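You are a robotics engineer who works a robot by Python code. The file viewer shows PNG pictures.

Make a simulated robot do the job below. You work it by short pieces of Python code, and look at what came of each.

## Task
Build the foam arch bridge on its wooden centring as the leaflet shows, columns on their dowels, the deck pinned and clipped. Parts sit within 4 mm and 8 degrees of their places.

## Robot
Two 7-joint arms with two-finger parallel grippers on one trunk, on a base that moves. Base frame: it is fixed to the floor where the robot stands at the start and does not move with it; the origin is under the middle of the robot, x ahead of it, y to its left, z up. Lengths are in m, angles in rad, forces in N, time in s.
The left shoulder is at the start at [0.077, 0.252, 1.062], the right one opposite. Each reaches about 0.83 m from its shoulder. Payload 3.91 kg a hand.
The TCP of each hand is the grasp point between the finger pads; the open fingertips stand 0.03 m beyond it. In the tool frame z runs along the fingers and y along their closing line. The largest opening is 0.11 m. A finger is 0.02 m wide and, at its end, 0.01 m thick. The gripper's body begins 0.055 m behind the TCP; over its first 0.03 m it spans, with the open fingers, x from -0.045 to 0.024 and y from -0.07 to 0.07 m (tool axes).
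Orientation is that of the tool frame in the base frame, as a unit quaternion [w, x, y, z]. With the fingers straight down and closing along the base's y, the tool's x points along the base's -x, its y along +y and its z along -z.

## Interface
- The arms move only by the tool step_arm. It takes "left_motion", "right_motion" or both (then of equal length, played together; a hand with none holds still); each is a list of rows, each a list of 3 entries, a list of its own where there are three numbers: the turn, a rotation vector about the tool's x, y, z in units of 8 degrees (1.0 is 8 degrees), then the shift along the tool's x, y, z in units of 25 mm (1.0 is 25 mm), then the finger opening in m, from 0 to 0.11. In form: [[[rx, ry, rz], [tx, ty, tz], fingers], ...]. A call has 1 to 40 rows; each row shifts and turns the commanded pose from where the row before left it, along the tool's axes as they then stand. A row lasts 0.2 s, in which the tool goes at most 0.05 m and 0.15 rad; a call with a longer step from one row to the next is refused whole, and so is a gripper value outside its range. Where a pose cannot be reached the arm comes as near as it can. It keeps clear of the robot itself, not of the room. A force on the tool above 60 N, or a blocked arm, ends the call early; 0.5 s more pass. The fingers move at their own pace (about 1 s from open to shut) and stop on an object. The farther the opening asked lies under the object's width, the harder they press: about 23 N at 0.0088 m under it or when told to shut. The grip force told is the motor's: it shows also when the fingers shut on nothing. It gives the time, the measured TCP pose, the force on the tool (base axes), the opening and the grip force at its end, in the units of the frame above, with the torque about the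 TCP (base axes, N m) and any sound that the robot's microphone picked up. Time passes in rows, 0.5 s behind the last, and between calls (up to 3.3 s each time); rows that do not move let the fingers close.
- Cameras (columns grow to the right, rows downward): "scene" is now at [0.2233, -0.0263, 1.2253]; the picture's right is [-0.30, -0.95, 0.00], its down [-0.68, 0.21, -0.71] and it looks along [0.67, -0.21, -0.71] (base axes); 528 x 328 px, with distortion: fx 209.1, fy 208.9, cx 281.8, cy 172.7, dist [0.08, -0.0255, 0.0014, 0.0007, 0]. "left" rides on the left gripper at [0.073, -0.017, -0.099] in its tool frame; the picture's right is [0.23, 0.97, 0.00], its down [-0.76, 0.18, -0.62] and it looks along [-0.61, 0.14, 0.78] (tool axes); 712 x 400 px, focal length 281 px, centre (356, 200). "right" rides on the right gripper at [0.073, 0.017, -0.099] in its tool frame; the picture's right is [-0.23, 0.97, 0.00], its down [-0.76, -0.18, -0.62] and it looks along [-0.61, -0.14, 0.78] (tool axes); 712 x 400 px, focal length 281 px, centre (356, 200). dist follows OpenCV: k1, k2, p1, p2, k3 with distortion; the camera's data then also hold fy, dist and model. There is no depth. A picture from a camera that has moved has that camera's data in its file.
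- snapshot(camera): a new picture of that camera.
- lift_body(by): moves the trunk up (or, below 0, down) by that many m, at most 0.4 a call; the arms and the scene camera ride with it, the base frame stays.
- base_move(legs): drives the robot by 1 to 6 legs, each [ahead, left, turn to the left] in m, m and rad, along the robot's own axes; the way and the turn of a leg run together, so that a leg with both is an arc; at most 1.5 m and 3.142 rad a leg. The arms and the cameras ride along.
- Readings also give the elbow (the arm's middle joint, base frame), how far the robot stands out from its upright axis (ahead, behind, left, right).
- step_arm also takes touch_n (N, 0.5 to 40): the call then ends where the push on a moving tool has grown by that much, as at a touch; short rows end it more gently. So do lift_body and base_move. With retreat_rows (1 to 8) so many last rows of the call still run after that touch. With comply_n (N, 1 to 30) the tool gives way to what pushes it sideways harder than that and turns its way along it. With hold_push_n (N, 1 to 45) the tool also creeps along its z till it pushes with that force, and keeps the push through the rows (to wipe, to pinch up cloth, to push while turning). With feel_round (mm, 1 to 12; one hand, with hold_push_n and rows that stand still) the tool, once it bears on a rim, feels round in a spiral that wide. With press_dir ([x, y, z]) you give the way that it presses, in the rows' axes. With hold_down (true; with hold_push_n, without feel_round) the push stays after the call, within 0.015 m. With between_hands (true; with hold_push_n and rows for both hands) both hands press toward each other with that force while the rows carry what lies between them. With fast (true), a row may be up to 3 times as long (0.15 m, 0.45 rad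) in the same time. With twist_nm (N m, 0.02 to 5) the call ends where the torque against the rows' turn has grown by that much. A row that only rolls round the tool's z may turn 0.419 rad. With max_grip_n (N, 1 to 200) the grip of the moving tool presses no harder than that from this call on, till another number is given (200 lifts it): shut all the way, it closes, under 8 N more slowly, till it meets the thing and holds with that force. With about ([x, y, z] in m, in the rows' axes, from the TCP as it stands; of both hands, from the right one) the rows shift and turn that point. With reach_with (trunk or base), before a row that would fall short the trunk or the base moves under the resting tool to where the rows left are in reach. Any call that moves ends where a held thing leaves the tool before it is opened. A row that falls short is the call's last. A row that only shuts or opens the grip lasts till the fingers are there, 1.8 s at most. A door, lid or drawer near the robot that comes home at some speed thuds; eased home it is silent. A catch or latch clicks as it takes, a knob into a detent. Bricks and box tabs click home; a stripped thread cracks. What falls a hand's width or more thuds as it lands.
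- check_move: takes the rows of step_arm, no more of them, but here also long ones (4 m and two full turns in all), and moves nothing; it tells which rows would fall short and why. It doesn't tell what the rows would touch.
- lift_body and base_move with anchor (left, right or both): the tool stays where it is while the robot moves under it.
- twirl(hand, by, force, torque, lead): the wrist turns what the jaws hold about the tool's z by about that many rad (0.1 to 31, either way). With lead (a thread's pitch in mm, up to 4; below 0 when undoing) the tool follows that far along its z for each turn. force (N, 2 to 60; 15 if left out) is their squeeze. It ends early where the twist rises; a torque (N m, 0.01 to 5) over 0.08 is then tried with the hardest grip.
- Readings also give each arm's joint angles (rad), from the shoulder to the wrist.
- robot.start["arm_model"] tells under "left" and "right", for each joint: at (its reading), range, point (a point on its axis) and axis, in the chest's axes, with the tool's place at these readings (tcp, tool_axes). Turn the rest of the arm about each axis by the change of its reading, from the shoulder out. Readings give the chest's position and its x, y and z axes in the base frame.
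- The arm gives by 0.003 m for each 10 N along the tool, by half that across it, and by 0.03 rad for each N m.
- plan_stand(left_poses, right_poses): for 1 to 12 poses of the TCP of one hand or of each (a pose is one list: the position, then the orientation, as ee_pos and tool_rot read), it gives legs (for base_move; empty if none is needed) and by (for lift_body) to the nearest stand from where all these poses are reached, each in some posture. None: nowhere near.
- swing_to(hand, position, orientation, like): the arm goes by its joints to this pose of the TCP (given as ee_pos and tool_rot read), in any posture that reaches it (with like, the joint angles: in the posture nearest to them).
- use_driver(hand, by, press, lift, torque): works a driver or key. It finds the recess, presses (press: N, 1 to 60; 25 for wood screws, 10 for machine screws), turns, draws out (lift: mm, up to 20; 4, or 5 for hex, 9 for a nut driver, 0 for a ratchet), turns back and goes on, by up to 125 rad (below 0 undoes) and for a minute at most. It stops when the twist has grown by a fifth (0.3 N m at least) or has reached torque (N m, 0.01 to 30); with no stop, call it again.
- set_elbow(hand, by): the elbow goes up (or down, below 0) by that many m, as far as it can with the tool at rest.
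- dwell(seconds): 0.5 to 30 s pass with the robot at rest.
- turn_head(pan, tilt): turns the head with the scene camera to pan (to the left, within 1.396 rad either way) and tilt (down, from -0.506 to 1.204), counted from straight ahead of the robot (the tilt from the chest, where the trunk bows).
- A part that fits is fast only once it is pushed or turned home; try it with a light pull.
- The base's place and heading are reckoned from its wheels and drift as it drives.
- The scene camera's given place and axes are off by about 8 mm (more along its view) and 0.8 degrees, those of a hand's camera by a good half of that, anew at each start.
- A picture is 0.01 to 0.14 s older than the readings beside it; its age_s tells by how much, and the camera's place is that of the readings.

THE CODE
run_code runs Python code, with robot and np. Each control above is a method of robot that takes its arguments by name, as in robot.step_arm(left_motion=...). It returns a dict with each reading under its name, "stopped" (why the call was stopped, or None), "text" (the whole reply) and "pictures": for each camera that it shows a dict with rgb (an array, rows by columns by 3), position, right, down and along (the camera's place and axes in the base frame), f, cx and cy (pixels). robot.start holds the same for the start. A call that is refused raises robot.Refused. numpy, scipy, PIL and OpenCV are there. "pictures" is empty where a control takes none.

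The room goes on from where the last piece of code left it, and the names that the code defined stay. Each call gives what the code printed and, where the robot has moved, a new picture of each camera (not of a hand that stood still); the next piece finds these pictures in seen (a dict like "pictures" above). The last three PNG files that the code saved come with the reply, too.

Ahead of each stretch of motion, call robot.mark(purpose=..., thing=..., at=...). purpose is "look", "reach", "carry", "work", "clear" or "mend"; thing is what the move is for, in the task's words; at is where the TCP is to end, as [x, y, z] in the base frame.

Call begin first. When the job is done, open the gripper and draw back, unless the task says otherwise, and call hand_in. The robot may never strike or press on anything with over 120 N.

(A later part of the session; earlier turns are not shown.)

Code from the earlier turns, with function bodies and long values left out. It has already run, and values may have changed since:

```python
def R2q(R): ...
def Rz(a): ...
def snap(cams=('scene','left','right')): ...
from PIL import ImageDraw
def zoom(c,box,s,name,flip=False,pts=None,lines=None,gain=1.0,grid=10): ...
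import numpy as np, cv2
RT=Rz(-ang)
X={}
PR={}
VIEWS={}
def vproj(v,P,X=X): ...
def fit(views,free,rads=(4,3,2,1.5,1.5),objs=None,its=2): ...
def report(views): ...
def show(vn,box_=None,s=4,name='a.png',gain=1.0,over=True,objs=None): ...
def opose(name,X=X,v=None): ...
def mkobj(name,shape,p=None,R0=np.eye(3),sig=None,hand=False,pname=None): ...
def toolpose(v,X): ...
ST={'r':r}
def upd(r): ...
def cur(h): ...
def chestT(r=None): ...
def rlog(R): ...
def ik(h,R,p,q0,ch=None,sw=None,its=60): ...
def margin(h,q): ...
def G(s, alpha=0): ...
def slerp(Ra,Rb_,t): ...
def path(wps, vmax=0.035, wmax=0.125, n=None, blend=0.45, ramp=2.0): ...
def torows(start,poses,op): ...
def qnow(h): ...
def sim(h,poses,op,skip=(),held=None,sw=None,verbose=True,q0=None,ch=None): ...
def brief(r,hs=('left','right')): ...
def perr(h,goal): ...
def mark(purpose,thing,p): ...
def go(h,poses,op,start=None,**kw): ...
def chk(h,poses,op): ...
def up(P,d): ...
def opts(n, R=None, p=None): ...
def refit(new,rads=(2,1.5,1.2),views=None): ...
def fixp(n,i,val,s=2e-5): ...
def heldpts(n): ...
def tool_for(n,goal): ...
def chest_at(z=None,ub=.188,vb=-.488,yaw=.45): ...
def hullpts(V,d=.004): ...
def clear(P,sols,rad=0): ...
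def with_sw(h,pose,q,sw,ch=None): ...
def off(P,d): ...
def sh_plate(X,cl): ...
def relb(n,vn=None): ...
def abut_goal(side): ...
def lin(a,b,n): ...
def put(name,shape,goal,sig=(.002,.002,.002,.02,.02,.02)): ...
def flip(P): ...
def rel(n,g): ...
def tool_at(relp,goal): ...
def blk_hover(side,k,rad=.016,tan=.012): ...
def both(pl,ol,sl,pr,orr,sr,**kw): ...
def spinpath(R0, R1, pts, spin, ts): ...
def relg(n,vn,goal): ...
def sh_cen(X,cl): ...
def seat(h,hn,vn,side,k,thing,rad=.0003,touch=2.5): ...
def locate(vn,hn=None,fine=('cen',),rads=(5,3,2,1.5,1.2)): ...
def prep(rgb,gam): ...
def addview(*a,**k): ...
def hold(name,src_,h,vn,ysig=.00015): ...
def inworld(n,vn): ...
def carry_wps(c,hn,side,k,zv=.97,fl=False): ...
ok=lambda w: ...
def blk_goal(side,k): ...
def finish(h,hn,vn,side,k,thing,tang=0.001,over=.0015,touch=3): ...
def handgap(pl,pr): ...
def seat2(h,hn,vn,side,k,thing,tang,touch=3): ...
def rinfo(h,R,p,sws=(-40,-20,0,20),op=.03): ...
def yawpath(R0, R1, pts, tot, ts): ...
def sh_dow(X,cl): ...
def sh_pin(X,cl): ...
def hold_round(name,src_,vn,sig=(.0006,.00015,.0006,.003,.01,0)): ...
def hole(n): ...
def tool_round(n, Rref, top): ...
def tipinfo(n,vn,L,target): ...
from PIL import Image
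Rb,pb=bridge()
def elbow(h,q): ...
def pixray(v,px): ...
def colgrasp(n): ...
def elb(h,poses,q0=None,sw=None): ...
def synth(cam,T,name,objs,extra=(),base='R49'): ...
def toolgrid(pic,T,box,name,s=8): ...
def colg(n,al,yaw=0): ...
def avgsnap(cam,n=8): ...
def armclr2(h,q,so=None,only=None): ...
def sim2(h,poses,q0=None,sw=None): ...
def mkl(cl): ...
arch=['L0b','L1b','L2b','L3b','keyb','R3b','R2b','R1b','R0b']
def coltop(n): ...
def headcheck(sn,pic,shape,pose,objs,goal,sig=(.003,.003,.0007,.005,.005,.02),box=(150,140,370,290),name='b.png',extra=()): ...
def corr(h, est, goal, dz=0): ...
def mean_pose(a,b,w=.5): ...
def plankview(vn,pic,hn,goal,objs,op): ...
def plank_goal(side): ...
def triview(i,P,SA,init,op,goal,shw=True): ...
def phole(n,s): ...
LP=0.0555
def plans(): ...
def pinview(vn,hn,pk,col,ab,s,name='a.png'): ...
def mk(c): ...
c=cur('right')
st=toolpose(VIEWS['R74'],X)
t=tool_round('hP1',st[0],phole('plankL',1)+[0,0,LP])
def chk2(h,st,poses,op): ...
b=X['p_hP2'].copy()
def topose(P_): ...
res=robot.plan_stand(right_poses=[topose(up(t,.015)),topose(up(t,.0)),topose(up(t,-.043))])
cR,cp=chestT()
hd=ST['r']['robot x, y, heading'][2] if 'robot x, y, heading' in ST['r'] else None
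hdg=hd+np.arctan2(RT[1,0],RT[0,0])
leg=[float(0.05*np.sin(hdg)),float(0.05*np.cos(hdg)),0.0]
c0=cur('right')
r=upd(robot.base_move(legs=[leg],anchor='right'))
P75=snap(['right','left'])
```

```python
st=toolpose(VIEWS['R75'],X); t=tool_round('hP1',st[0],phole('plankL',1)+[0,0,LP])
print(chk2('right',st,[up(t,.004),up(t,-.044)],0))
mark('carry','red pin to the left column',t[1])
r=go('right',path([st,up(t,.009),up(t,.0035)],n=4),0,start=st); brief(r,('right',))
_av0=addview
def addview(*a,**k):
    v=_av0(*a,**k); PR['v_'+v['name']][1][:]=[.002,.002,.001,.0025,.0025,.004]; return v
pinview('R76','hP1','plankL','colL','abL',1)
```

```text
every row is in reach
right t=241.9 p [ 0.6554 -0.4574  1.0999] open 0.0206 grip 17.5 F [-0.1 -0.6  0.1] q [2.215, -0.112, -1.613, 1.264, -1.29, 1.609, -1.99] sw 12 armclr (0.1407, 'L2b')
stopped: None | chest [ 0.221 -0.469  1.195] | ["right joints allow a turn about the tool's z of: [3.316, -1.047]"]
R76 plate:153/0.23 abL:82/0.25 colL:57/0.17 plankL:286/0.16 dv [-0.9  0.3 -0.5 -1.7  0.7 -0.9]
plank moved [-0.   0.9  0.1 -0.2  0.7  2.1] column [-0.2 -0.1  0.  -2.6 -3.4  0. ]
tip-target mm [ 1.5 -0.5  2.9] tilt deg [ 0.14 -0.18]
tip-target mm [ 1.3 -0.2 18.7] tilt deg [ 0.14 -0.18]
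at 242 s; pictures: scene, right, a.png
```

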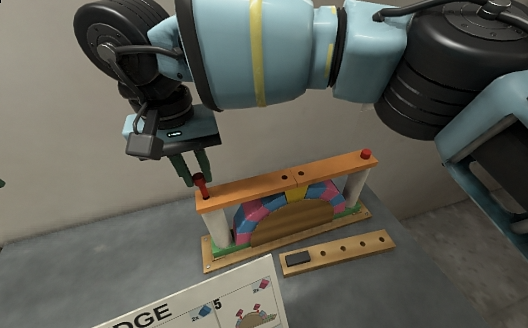

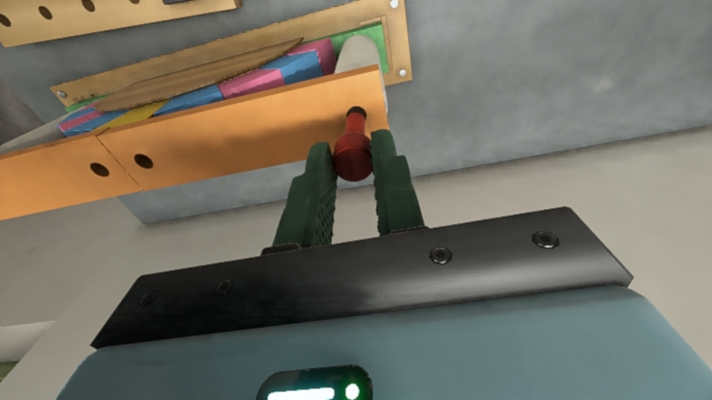

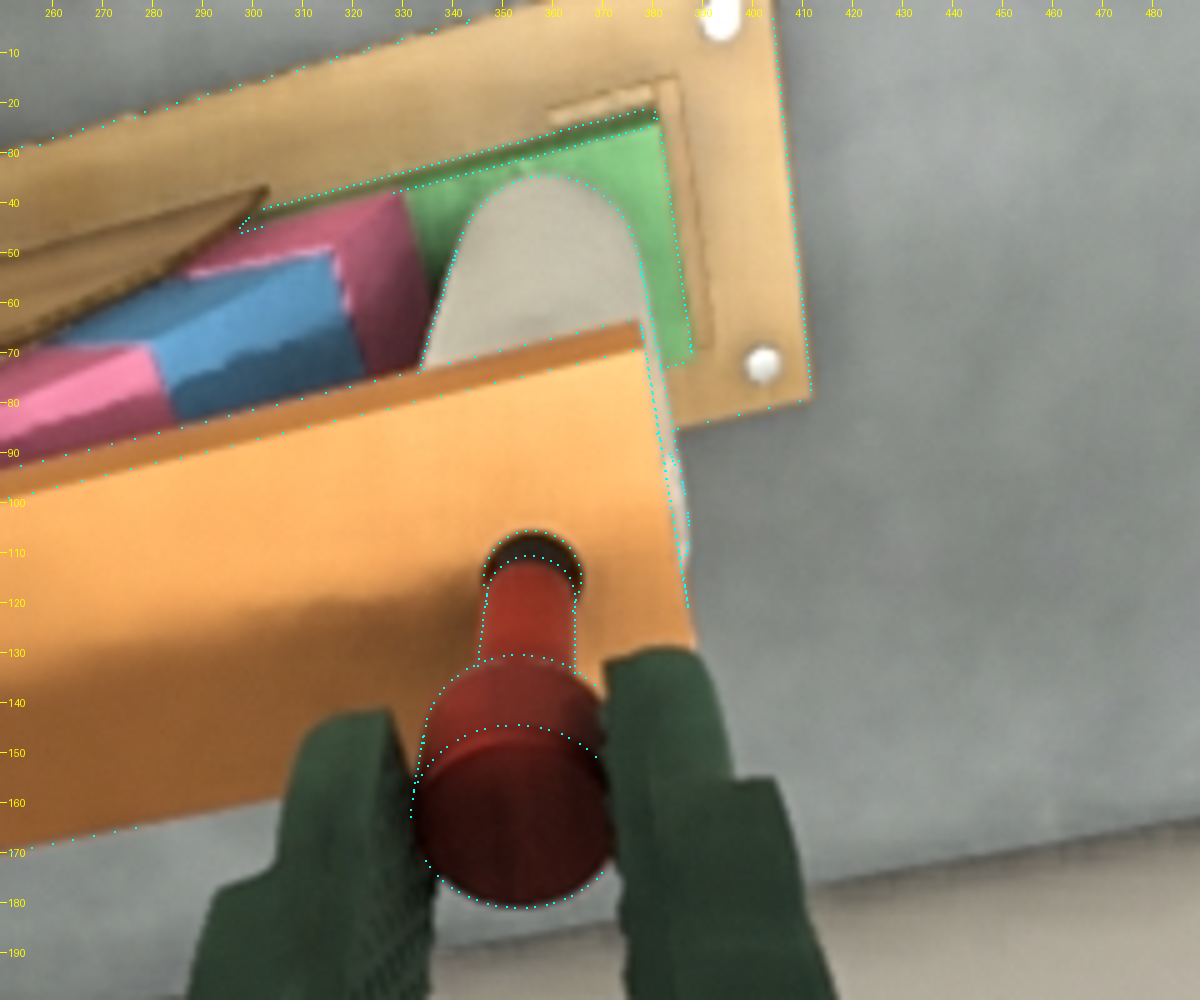

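```python
c=cur('right'); a=off(c,[-.0014,.0004,-.0008]); e=off(c,[-.0012,.0003,-.014])
mark('work','red pin into the left column',up(c,-.043)[1])
r=go('right',[a,up(a,-.001)]+lin(up(a,-.001),e,3),0,touch_n=3); brief(r,('right',)); print((cur('right')[1]-c[1])*1000)
pinview('R77','hP1','plankL','colL','abL',1)
tip=opose('hP1',X,VIEWS['R77']); tip=tip[1]+tip[0]@[0,0,-LP]; d=coltop('colL')-tip
if not r['stopped'] and np.hypot(d[0],d[1])<.002 and -.009<d[2]<0:
    c=cur('right'); dd=np.r_[d[:2]*.6,0]; a=off(c,dd+[0,0,-.002]); b=off(c,dd+[0,0,d[2]-.004]); e=off(c,dd+[0,0,d[2]-.029])
    r=go('right',[a]+lin(a,b,2)+lin(b,e,5),0,touch_n=8); brief(r,('right',)); print((cur('right')[1]-c[1])*1000)
    pinview('R78','hP1','plankL','colL','abL',1,'b.png')
```

```text
right t=243.2 p [ 0.6536 -0.4571  1.0853] open 0.0206 grip 17.6 F [ 0.5  0.  -0.5] q [2.194, -0.108, -1.627, 1.285, -1.306, 1.587, -1.976] sw 12 armclr (0.1352, 'L2b')
stopped: None | chest [ 0.221 -0.469  1.195] | ["right joints allow a turn about the tool's z of: [3.491, -1.047]"]
[ -1.774    0.3048 -14.6   ]
R77 plate:160/0.21 abL:85/0.26 colL:59/0.15 plankL:280/0.18 dv [-0.1 -0.1 -0.4 -1.5  0.5 -2.1]
plank moved [-0.3 -0.3  0.1 -0.4  0.6  2.7] column [-0.1  0.   0.   0.3 -2.6  0. ]
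tip-target mm [ -0.1   0.5 -11.6] tilt deg [ 0.11 -0.18]
tip-target mm [-0.3  0.5  4.2] tilt deg [ 0.11 -0.18]
right t=245.6 p [ 0.6541 -0.4568  1.0558] open 0.0207 grip 16.9 F [-0.7  0.   0.4] q [2.152, -0.105, -1.658, 1.311, -1.344, 1.546, -1.96] sw 12 armclr (0.1265, 'L2b')
stopped: stopped in row 8 (right hand): the force on the tool changed by as much as was asked; the commanded pose now lies on the row's line, as far along as the tool got | chest [ 0.22  -0.469  1.195] | ["right joints allow a turn about the tool's z of: [4.014, -1.047]", "stopped in row 8 (right hand): the force on the tool changed by as much as was asked; the commanded pose now lies on the row's line, as far along as the tool got"]
[  0.462    0.3265 -29.5   ]
R78 plate:165/0.19 abL:93/0.23 colL:64/0.14 plankL:256/0.19 dv [ 0.2 -0.  -0.  -0.6  0.2 -2.4]
plank moved [ 1.  -0.3  0.  -0.4  0.3  1.1] column [-0.1 -0.1  0.   4.2 -0.6  0. ]
tip-target mm [ -0.6  -0.2 -40. ] tilt deg [-0.02  0.06]
tip-target mm [  0.2   0.2 -24.2] tilt deg [-0.02  0.06]
at 246 s; pictures: scene, right, a.png, b.png
```

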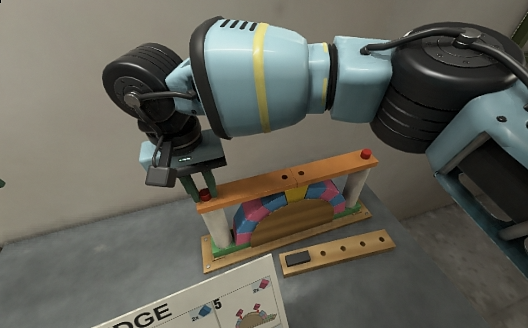

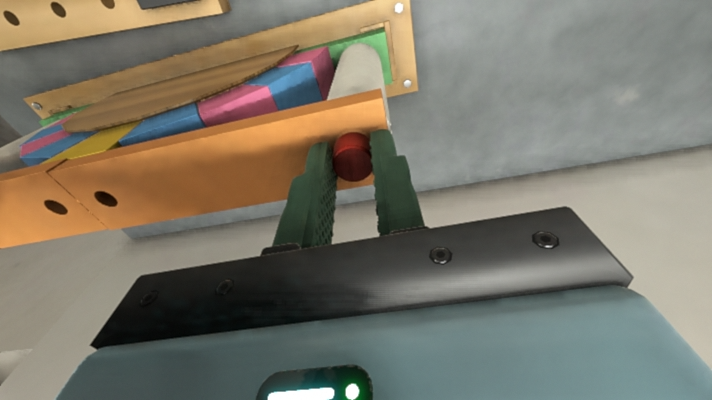

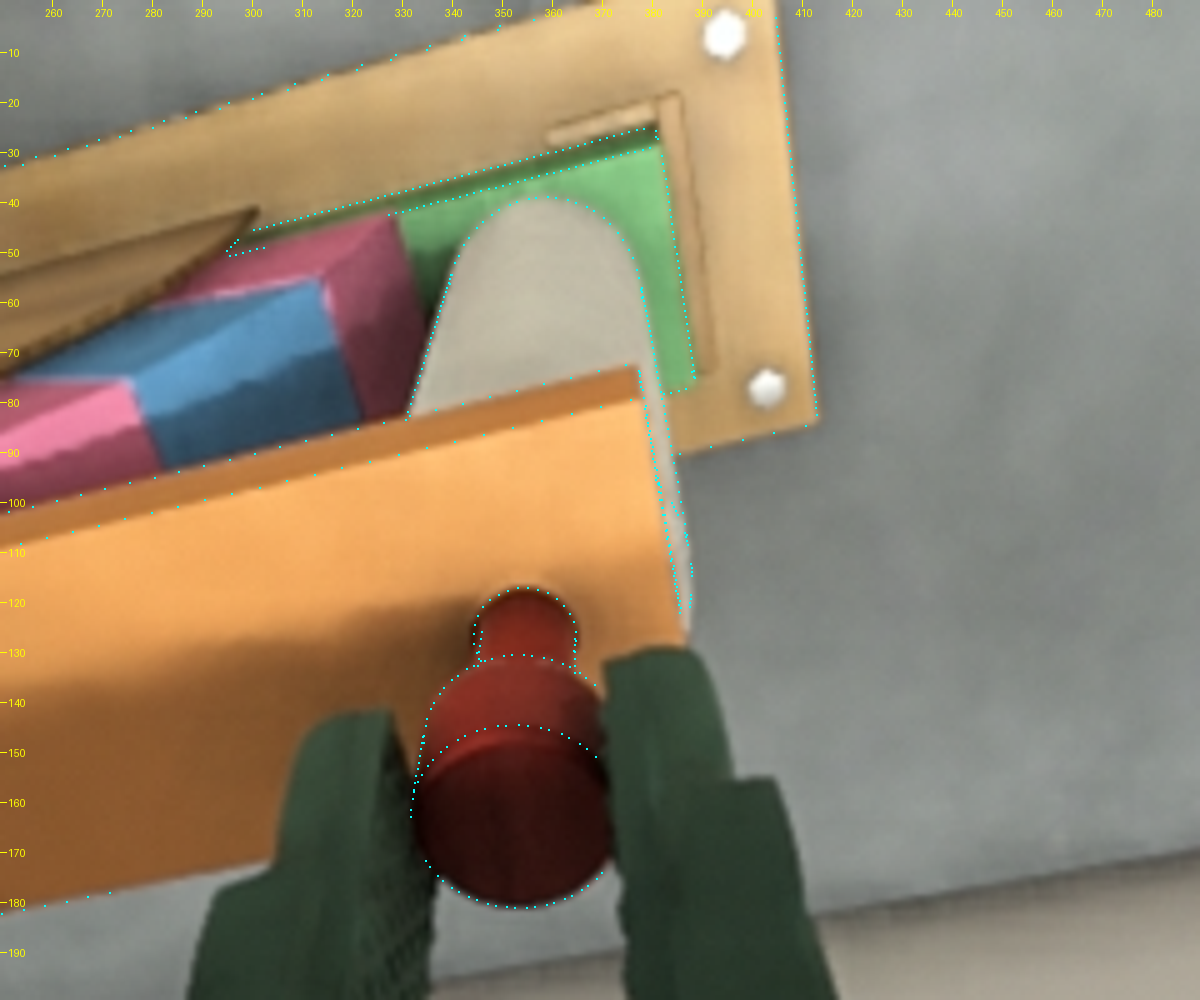

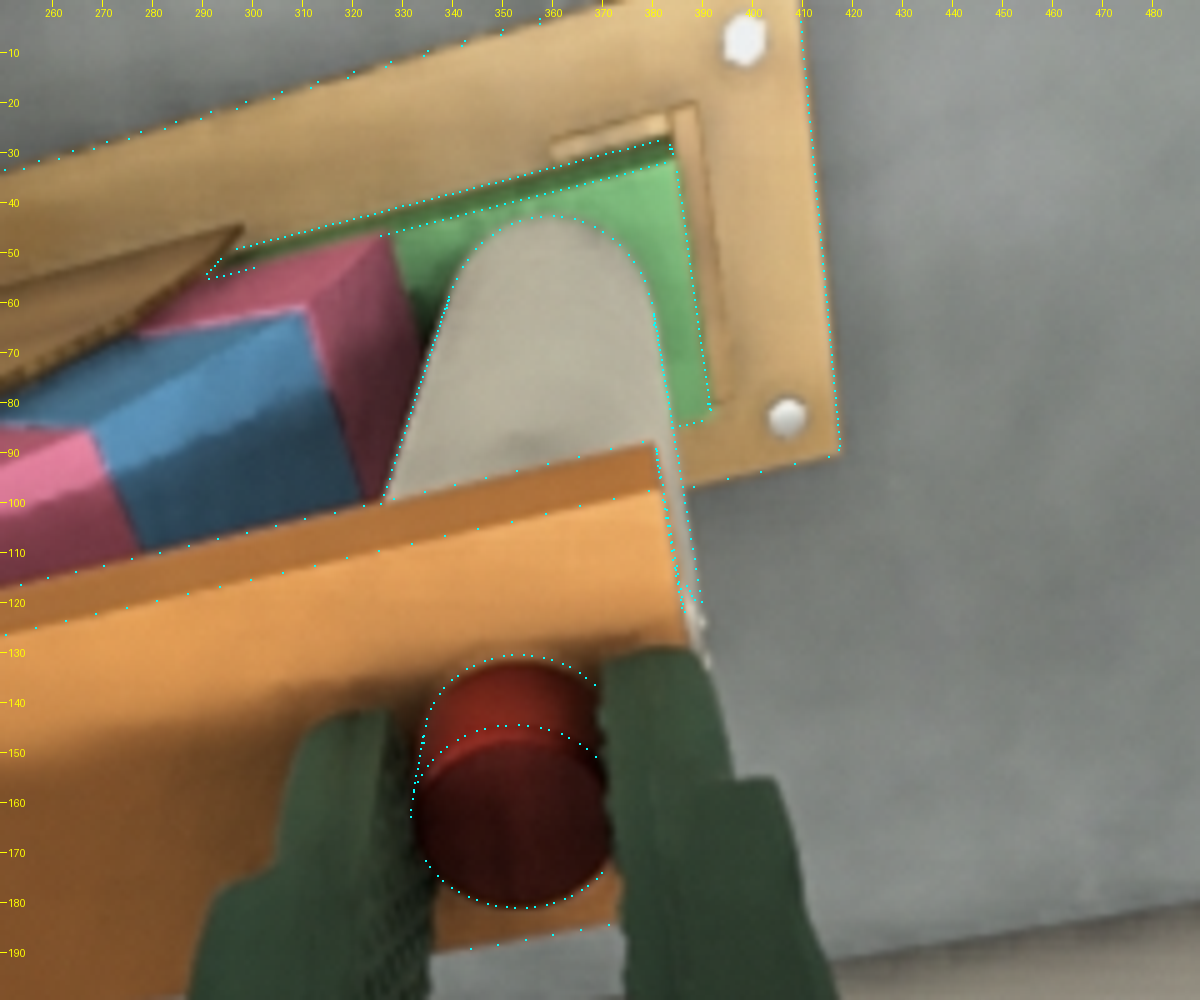

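```python
Rh,ph=opose('hP1',X,VIEWS['R78']); put('pinL','pin',(np.eye(3),ph),sig=(.001,.001,.001,.01,.01,0))
fit(['R72','R73','R56','R57'],['p_clip'],rads=(1.5,1.2),objs=['clip']); report(['R72','R73']); Rk,pk=opose('clip'); print(pk,np.degrees(rlog(Rk)))
for al in (0,4,7):
    Rg=Rk@Rz(np.pi/2)@G(1,al); gc=(Rg,pk+[0,0,-.0095]-Rg@[0,0,.03])
    def mk(c): return path([c,up(c,.04),(slerp(c[0],Rg,.6),np.array([.575,-.62,1.10])),off(gc,[0,-.012,.13]),up(gc,.035)],vmax=.035)
    pr=mk(cur('right')); print(al,np.round(gc[1],4)); w,q=sim('right',pr[1:],.08); w,q=sim('right',[gc],.08,q0=q,skip=('clip',)); W,q=sim2('right',pr+[gc])
print(chk('right',pr+[gc],.08))
```

```text
R72 rack:244/0.12 plate:103/0.10 pin1:55/0.43 clip:150/0.29 dv [-0.8 -0.  -0.7  0.3  2.1 -3.7]
R73 rack:257/0.12 plate:88/0.21 hP1:40/0.31 clip:186/0.27 dv [ 0.1 -2.4 -0.  -0.1  1.1 -2.6]
[ 0.5511 -0.6227  0.838 ] [ 0.      0.     -5.1636]
0 [ 0.5511 -0.6227  0.8585]
right 13 rows sw None fing 25 clip@12 body 23 cen@12 cam 38 leaf@12 arm 17 plankR@11 | ikerr 0.0001 end q [ 1.92  0.45 -1.88  2.01 -1.73  1.29 -1.69] swivel 9 minmargin j2 0.30
right 1 rows sw None fing 3 rack@0 body 23 cen@0 cam 38 foot@0 arm 17 plankR@0 | ikerr 0.0000 end q [ 1.86  0.44 -1.92  1.97 -1.8   1.25 -1.69] swivel 9 minmargin j4 0.54
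   arm2 upper 99 plankR@14 elbow 82 plankR@14 fore 67 plankR@14 cuff 27 plankR@14 wrist 17 plankR@12 sw 9 margin 0.29 [ 1.86  0.44 -1.92  1.97 -1.8   1.25 -1.69] elbow [ 0.463 -0.9    1.152]
4 [ 0.549  -0.6225  0.8585]
right 13 rows sw None fing 24 clip@12 body 29 cen@11 cam 37 leaf@12 arm 32 plankR@11 | ikerr 0.0001 end q [ 1.93  0.46 -1.9   2.07 -1.82  1.28 -1.62] swivel 10 minmargin j2 0.30
right 1 rows sw None fing 3 rack@0 body 29 cen@0 cam 37 leaf@0 arm 29 cen@0 | ikerr 0.0000 end q [ 1.87  0.44 -1.94  2.02 -1.89  1.24 -1.61] swivel 10 minmargin j4 0.49
   arm2 upper 100 plankR@14 elbow 83 plankR@14 fore 75 plankR@14 cuff 38 plankR@14 wrist 29 cen@14 sw 10 margin 0.29 [ 1.87  0.44 -1.94  2.02 -1.89  1.24 -1.61] elbow [ 0.462 -0.902  1.154]
7 [ 0.5474 -0.6224  0.8583]
right 13 rows sw None fing 24 clip@12 body 34 cen@11 cam 37 leaf@12 arm 31 leaf@12 | ikerr 0.0001 end q [ 1.93  0.46 -1.92  2.1  -1.88  1.27 -1.56] swivel 10 minmargin j2 0.30
right 1 rows sw None fing 2 rack@0 body 34 cen@0 cam 36 leaf@0 arm 29 leaf@0 | ikerr 0.0000 end q [ 1.87  0.45 -1.96  2.06 -1.96  1.23 -1.56] swivel 11 minmargin j4 0.45
   arm2 upper 101 plankR@14 elbow 84 plankR@14 fore 81 R3b@14 cuff 47 plankR@14 wrist 29 leaf@14 sw 11 margin 0.29 [ 1.87  0.45 -1.96  2.06 -1.96  1.23 -1.56] elbow [ 0.461 -0.902  1.155]
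every row is in reach
at 246 s; pictures: scene
```

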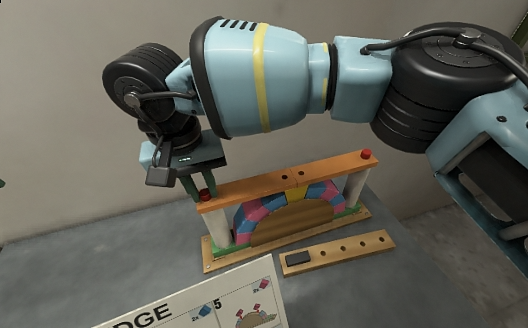

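```python
Rg=Rk@Rz(np.pi/2)@G(1,5); gc=(Rg,pk+[0,0,-.009]-Rg@[0,0,.03])
mark('clear','red pin in the left column',up(cur('right'),.04)[1])
r=go('right',[cur('right')],0.04)
pr=mk(cur('right')); mark('reach','clip',gc[1])
r=go('right',pr,[0.04]*3+[0.08]*(len(pr)-3)); brief(r,('right',)); perr('right',pr[-1]); print(armclr2('right',qnow('right')))
P79=snap(['right','scene'])
addview('R79','right',P79['right'],['rack','plate','clip'],r['right_opening'],occ=['cen'])
fit(['R79'],['v_R79'],rads=(6,4,3,2,1.5,1.2),objs=['rack','plate']); fit(['R79'],['v_R79'],rads=(1.5,1.2)); report(['R79'])
show('R79',(0,0,712,300),2,'a.png',1.2,VIEWS['R79']['objs'])
```

```text
right t=249.2 p [ 0.5488 -0.6214  0.8957] open 0.0796 grip 0.0 F [-0.1 -0.4  0.6] q [1.923, 0.463, -1.892, 2.073, -1.833, 1.286, -1.611] sw 10 armclr (0.0345, 'plankR')
stopped: None | chest [ 0.22  -0.469  1.196] | ["right joints allow a turn about the tool's z of: [4.887, -1.396]"]
right err mm [0.3 1.1 1.8] deg [0.07 0.29 0.01]
{'upper': (0.1026, 'plankR'), 'elbow': (0.0856, 'plankR'), 'fore': (0.0776, 'plankR'), 'cuff': (0.0406, 'plankR'), 'wrist': (0.0345, 'plankR')}
R79 rack:235/0.14 plate:139/0.12 clip:149/0.22 dv [-0.8 -2.1 -0.8 -2.2  2.5 -4.9]
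at 249 s; pictures: scene, right, a.png
```

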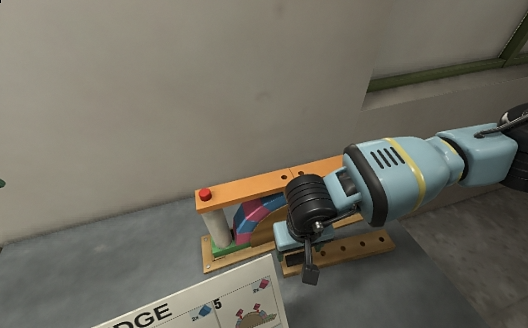

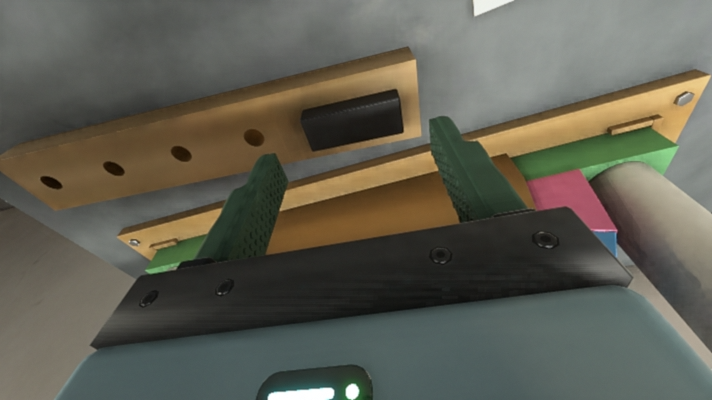

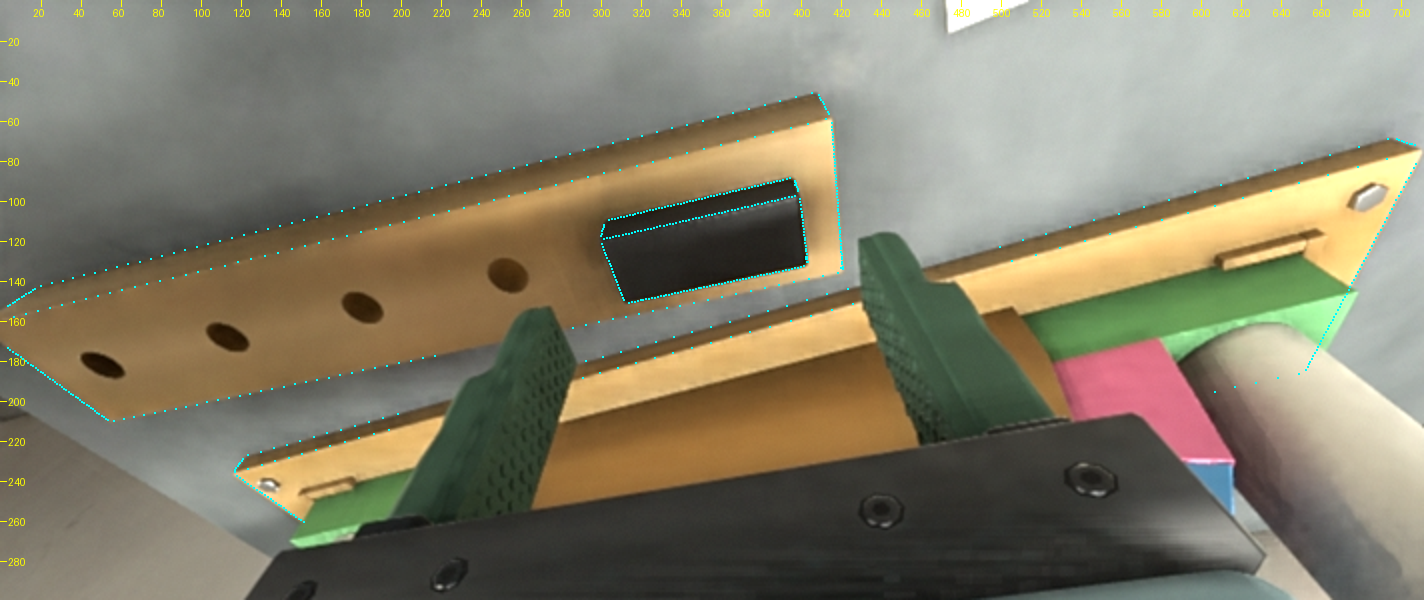

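```python
c=toolpose(VIEWS['R79'],X)
mark('reach','clip',gc[1])
r=go('right',path([c,gc],n=4),[0.08]*3+[0.074],start=c); perr('right',gc)
P80=snap(['right']); addview('R80','right',P80['right'],['rack','plate','clip'],r['right_opening'],occ=['cen'])
fit(['R80'],['v_R80'],rads=(6,4,3,2,1.5,1.2)); report(['R80']); c=toolpose(VIEWS['R80'],X); print('off mm',np.round(1000*(c[1]-gc[1]),1),np.round(np.degrees(rlog(c[0]@gc[0].T)),2))
assert np.abs(c[1]-gc[1]).max()<.005
r=go('right',[(c[0],(c[1]*.3+gc[1]*.7))]*2,[0.0,0.0],start=c); brief(r,('right',))
P81=snap(['right']); addview('R81','right',P81['right'],['rack','plate'],r['right_opening'],occ=['cen'])
fit(['R81'],['v_R81'],rads=(6,4,3,2,1.5,1.2))
hold('hCl','clip','right','R81'); VIEWS['R81']['objs'].append('hCl'); print(X['p_hCl'],PR['p_hCl'][1])
fit(['R81'],['p_hCl'],rads=(3,2,1.5,1.2),objs=['hCl']); report(['R81']); inworld('hCl','R81')
show('R81',(240,60,480,240),5,'a.png',1.4,VIEWS['R81']['objs'])
```

```text
right err mm [0.3 0.7 2.3] deg [-0.21 -0.25 -0.46]
R80 rack:178/0.20 plate:90/0.12 clip:170/0.20 dv [-0.7 -1.4 -1.1  0.2  2.9 -2.4]
off mm [-0.8 -0.2  0.9] [-0.14 -0.11 -0.21]
right t=251.6 p [ 0.5492 -0.6218  0.861 ] open 0.0592 grip 18.3 F [-0.3 -0.6  0.8] q [1.857, 0.445, -1.934, 2.037, -1.923, 1.253, -1.588] sw 9 armclr (0.0319, 'leaf')
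stopped: None | chest [ 0.22  -0.469  1.196] | ["right joints allow a turn about the tool's z of: [5.061, -1.571]"]
[-0.0011  0.      0.0219  0.      0.      0.    ] [0.001  0.0001 0.001  0.003  0.006  0.003 ]
R81 rack:175/0.18 plate:93/0.13 hCl:60/0.54 dv [-0.8 -1.5 -1.  -0.4  2.6 -3.1]
hCl world [ 0.5499 -0.623   0.8373] [84.7   0.09 -0.02] in hand [ 0.2  0.  22.5  0.1 -0.3 -0.1]
at 252 s; pictures: scene, right, a.png
```

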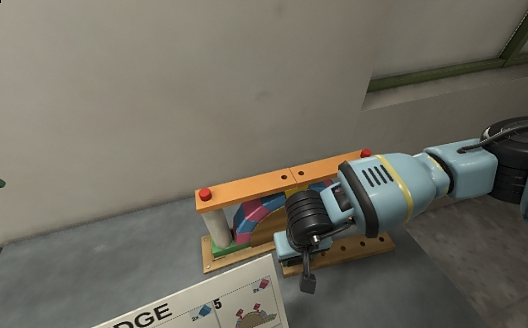

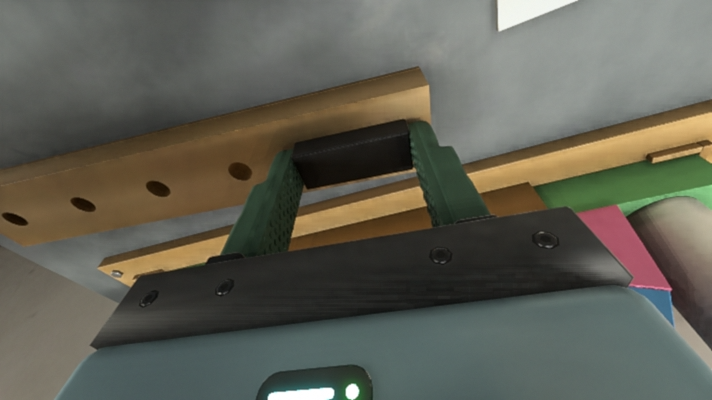

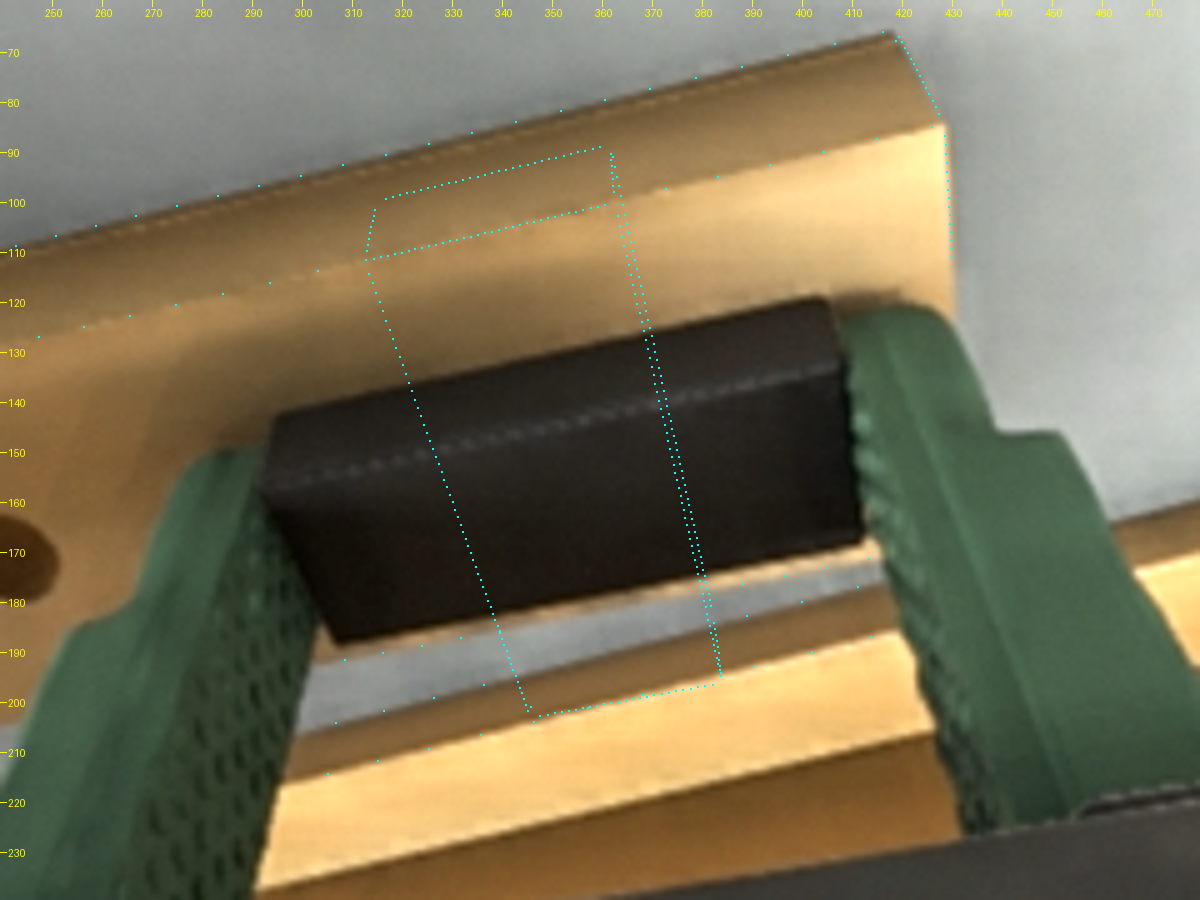

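```python
Rt,pt=toolpose(VIEWS['R81'],X); Rk,pk=opose('clip'); p_=Rt.T@(pk-pt); p_[1]=0; R0=Rt.T@Rk; ey=np.array([0,np.sign(R0[1,1]),0]); ez=R0[:,2].copy(); ez[1]=0; ez/=np.linalg.norm(ez)
mkobj('hCl','clip',p_,R0=np.array([np.cross(ey,ez),ey,ez]).T,sig=[.001,.0002,.0006,.003,.008,.003],hand=True); VIEWS['R81']['obs']={}
fit(['R81'],['p_hCl'],rads=(3,2,1.5,1.2),objs=['hCl']); report(['R81']); inworld('hCl','R81')
def clip_goal():
    a,b=phole('plankL',-1),phole('plankR',1); ey=a-b; print('inner holes apart',np.round(1000*ey,2)); ey[2]=0; ey/=np.linalg.norm(ey)
    return np.array([np.cross(ey,[0,0,1.]),ey,[0,0,1.]]).T,(a+b)/2+[0,0,X['clip'][2]]
gq=clip_goal(); tq=tool_for('hCl',gq); c=cur('right')
pr=path([c,up(c,.05),off(c,[0,-.012,.13]),(slerp(c[0],tq[0],.6),np.array([.565,-.64,1.115])),up(tq,.052),up(tq,.035)],vmax=.035)
held=np.concatenate([heldpts('hCl'),heldpts('hCl')+opose('hCl')[0]@[0,0,-.022]])
w,q=sim('right',pr[3:],.06,held=held); W,q=sim2('right',pr); print(chk('right',pr+[tq],0))
assert min(a[0] for a in w.values())>.008 and min(a[0] for a in W.values())>.02
mark('carry','clip to the joint of the deck',tq[1])
r=go('right',pr,0); brief(r,('right',)); perr('right',pr[-1])
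P82=snap(['right']); SA=avgsnap('scene',5)
addview('R82','right',P82['right'],['plankL','plankR','rack','plate','hCl'],r['right_opening'],occ=['cen']+arch)
fit(['R82'],['p_hCl'],rads=(2,1.5,1.2),objs=['hCl'])
fit(['R82'],['v_R82'],rads=(6,4,3,2,1.5,1.2),objs=['plankL','plankR','rack','plate']); report(['R82']); print(relg('hCl','R82',gq))
show('R82',(230,0,490,220),5,'a.png',1.3,VIEWS['R82']['objs'])
zoom(SA,(250,120,340,200),12,'b.png',1.6)
```

```text
R81 hCl:171/0.18 dv [-0.8 -1.5 -1.  -0.4  2.6 -3.1]
hCl world [ 0.5511 -0.6231  0.8384] [-5.3   0.04 -0.08] in hand [-1.1 -0.  21.5  0.1  0.7 -0.2]
inner holes apart [ 1.43 38.6  -0.25]
right 9 rows sw None fing 37 plankR@8 body 35 plankL@1 cam 45 leaf@0 held 12 plankR@8 arm 70 R2b@0 | ikerr 0.0001 end q [ 2.2   0.43 -1.64  1.71 -1.41  1.54 -2.05] swivel 8 minmargin j4 0.37
   arm2 upper 101 plankR@0 elbow 84 plankR@0 fore 77 plankR@0 cuff 41 plankR@0 wrist 31 leaf@0 sw 8 margin 0.37 [ 2.2   0.43 -1.64  1.71 -1.41  1.54 -2.05] elbow [ 0.457 -0.894  1.268]
every row is in reach
right t=254.5 p [ 0.6504 -0.6427  1.0867] open 0.0592 grip 18.6 F [-1.1 -0.5 -0.7] q [2.206, 0.431, -1.644, 1.714, -1.408, 1.538, -2.049] sw 8 armclr (0.1407, 'R2b')
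stopped: None | chest [ 0.221 -0.47   1.194] | ["right joints allow a turn about the tool's z of: [5.411, -0.873]"]
right err mm [-0.8 -1.1 -3.3] deg [-0.11  0.15  0.07]
R82 hCl:169/0.14 plankL:174/0.14 plankR:220/0.27 plate:63/0.37 dv [-0.3 -0.8 -0.9 -3.5  0.5 -5.9]
('depth,tang,rad mm', array([-0.5, -1.6, 31.3]), 'deg', array([-0.16,  0.19,  0.3 ]))
at 254 s; pictures: scene, right, a.png, b.png
```

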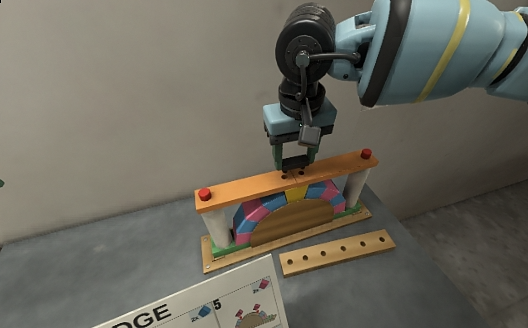

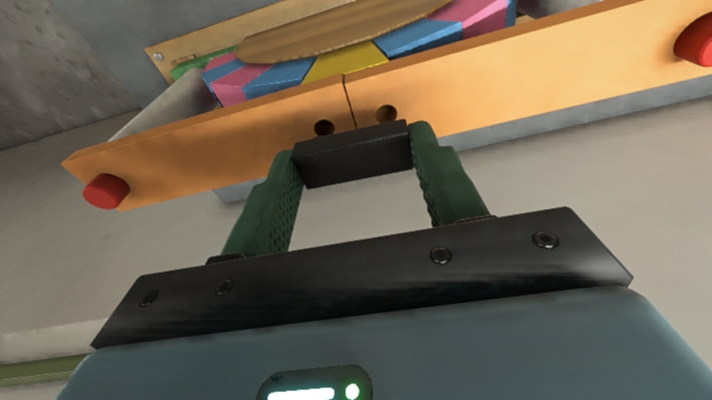

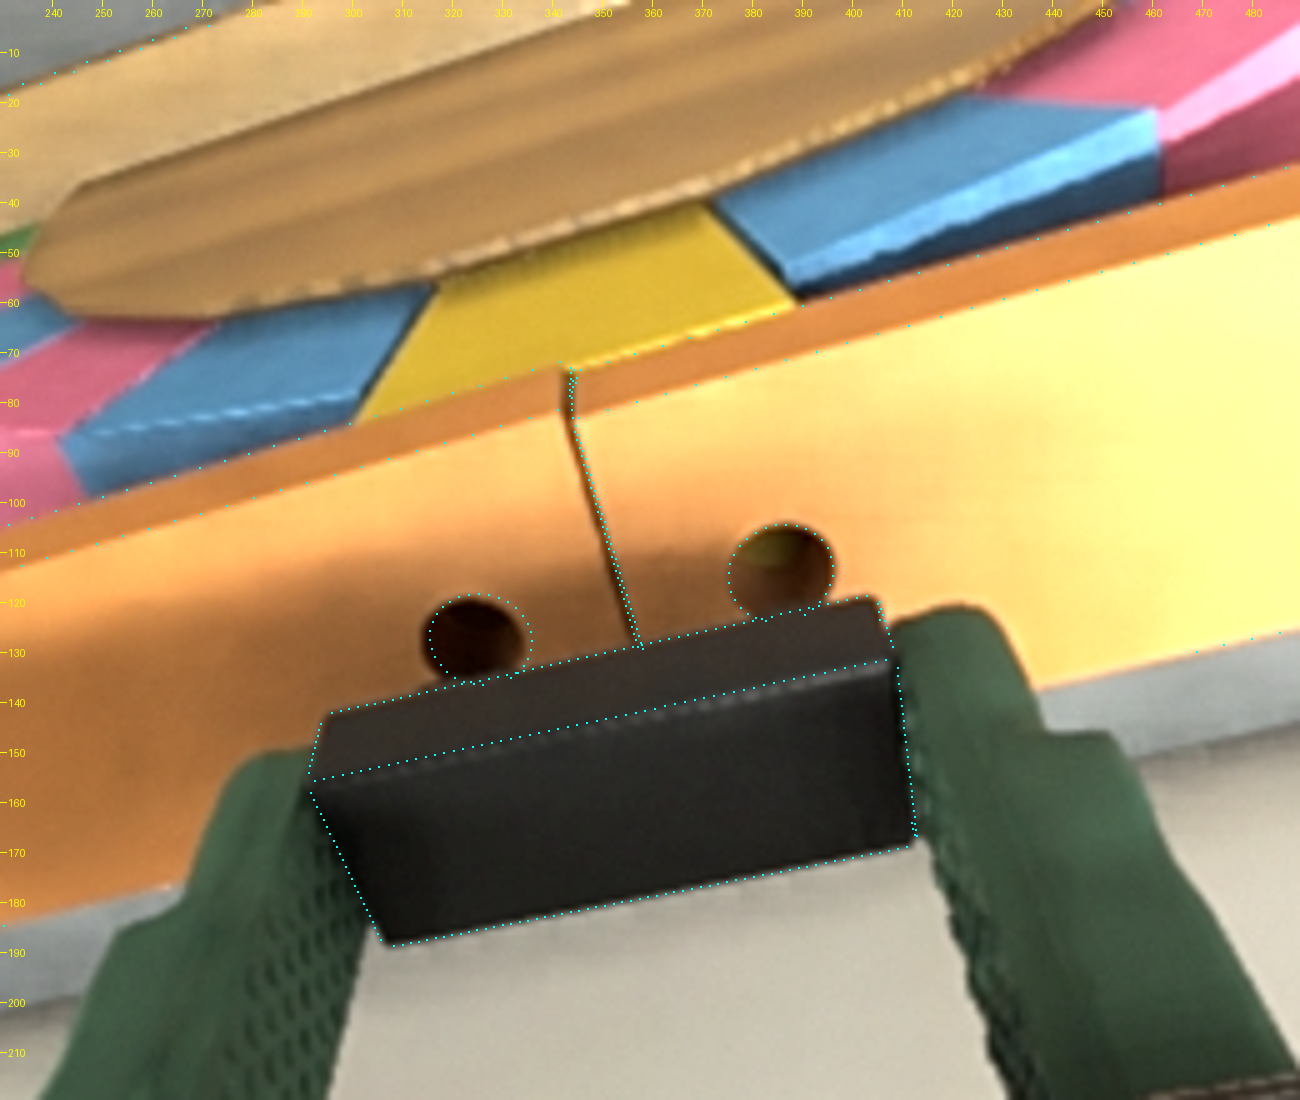

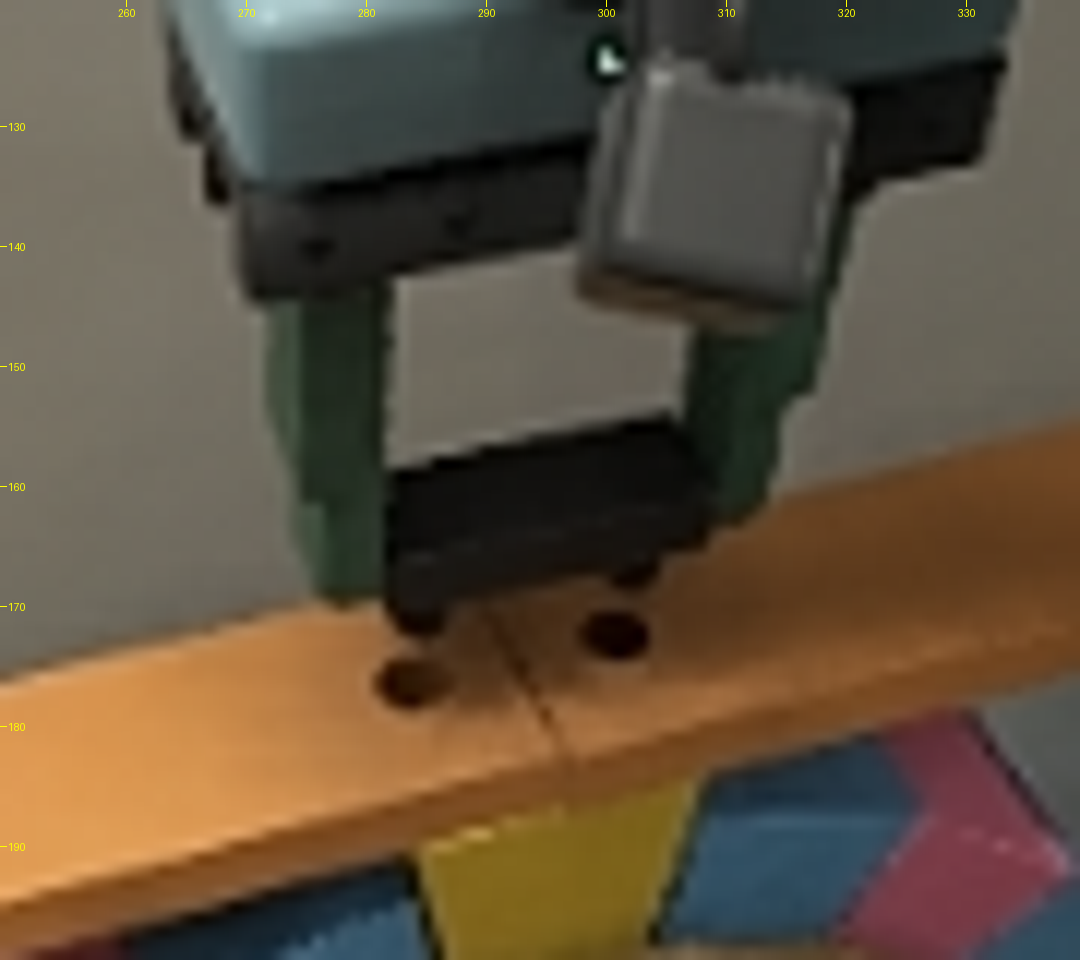

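```python
def deckfit(vn,extra=()):
    a0={n:X['p_'+n].copy() for n in ('plankL','plankR')}
    for n in a0: PR['p_'+n][0][:]=X['p_'+n]; PR['p_'+n][1][:]=[.002,.002,.0003,.002,.002,.012]
    fit([vn]+list(extra),['v_'+vn,'p_plankL','p_plankR']+['v_'+e for e in extra],rads=(2.5,2,1.5,1.0,1.0)); report([vn]+list(extra))
    for n in a0: print(n,'moved',np.round(1000*(X['p_'+n]-a0[n]),1),'rel',np.round(1000*Rb.T@(opose(n)[1]-pb),1),np.round(np.degrees(rlog(Rb.T@opose(n)[0])),2))
addview('S82','scene',SA,['plate','rack','abL','abR','keyb','colR','colL','plankL','plankR'],None,occ=['cen']+[a for a in arch if a!='keyb'])
fit(['S82'],['v_S82'],rads=(4,3,2,1.5,1.2)); report(['S82'])
deckfit('R82',['S82']); gq=clip_goal(); print(relg('hCl','R82',gq))
show('R82',(280,60,430,160),9,'a.png',1.3,VIEWS['R82']['objs'])
Rh,ph=opose('hCl',X,VIEWS['R82']); th=np.linspace(0,6.28,40)
bx=(274,150,314,182); S_=30
im=Image.fromarray(np.clip(255*(SA['rgb']/255.)**.55,0,255).astype('uint8')).crop(bx).resize(((bx[2]-bx[0])*S_,(bx[3]-bx[1])*S_),Image.BICUBIC); d=ImageDraw.Draw(im)
def dots(P,col,vn='S82'):
    o=vproj(VIEWS[vn],P,X); o=o[0] if isinstance(o,tuple) else o
    for a,b in o: a,b=(a+.5-bx[0])*S_,(b+.5-bx[1])*S_; d.ellipse((a-1,b-1,a+1,b+1),fill=col)
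for L,col in ((.010,'cyan'),(.014,'yellow')):
    for s in (1,-1): dots(ph+np.c_[.006*np.cos(th),.006*np.sin(th)+s*.02,-.0125-L+0*th]@Rh.T,col)
dots(opts('hCl',Rh,ph),'white')
for n,s in (('plankL',-1),('plankR',1)): dots(phole(n,s)+np.c_[.0065*np.cos(th),.0065*np.sin(th),0*th],'lime')
im.save('b.png')
# the rack's holes, from the head picture
g=SA['rgb'].astype(float).sum(2); hs=[]
for x,y in ((290,262),(307,258),(325,254),(343,249),(361,245),(381,239)):
    w_=g[y-5:y+6,x-5:x+6]; m=np.clip(np.percentile(w_,70)*.8-w_,0,None); yy,xx=np.mgrid[y-5:y+6,x-5:x+6]; px=np.array([(m*xx).sum(),(m*yy).sum()])/m.sum()
    o,dd=pixray(VIEWS['S82'],px); hs.append(o+dd*(0.8246-o[2])/dd[2])
print(np.round(1000*np.linalg.norm(np.diff(hs,axis=0),axis=1),1))
```

```text
S82 plate:147/0.16 rack:162/0.11 abL:43/0.19 abR:27/0.29 keyb:28/0.22 colR:36/0.11 colL:45/0.17 plankL:157/0.12 plankR:116/0.17 dv [-0.2 -0.3  0.2  0.  -0.9 -2.7]
R82 hCl:170/0.14 plankL:170/0.12 plankR:220/0.19 plate:63/0.28 dv [-0.4 -0.  -0.9 -2.1 -1.  -2.8]
S82 plate:147/0.14 rack:162/0.12 abL:43/0.18 abR:27/0.27 keyb:28/0.20 colR:36/0.10 colL:45/0.20 plankL:157/0.13 plankR:117/0.17 dv [-0.1  0.   0.3 -0.1 -0.5 -2.1]
plankL moved [ 0.3  0.9 -0.  -0.1  0.3 -3.1] rel [  1.  103.  206.8] [ 0.07 -0.1  -0.15]
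plankR moved [-0.3  0.5 -0.  -0.3  0.3 -4.7] rel [  -0.5 -101.1  207.5] [-0.36 -0.    0.08]
inner holes apart [ 1.32 39.01 -0.23]
('depth,tang,rad mm', array([-0.7, -1.6, 31.3]), 'deg', array([-0.22,  0.1 , -0.06]))
[40.1 47.8 55.  55.1 55.2]
at 254 s; pictures: a.png, b.png
```

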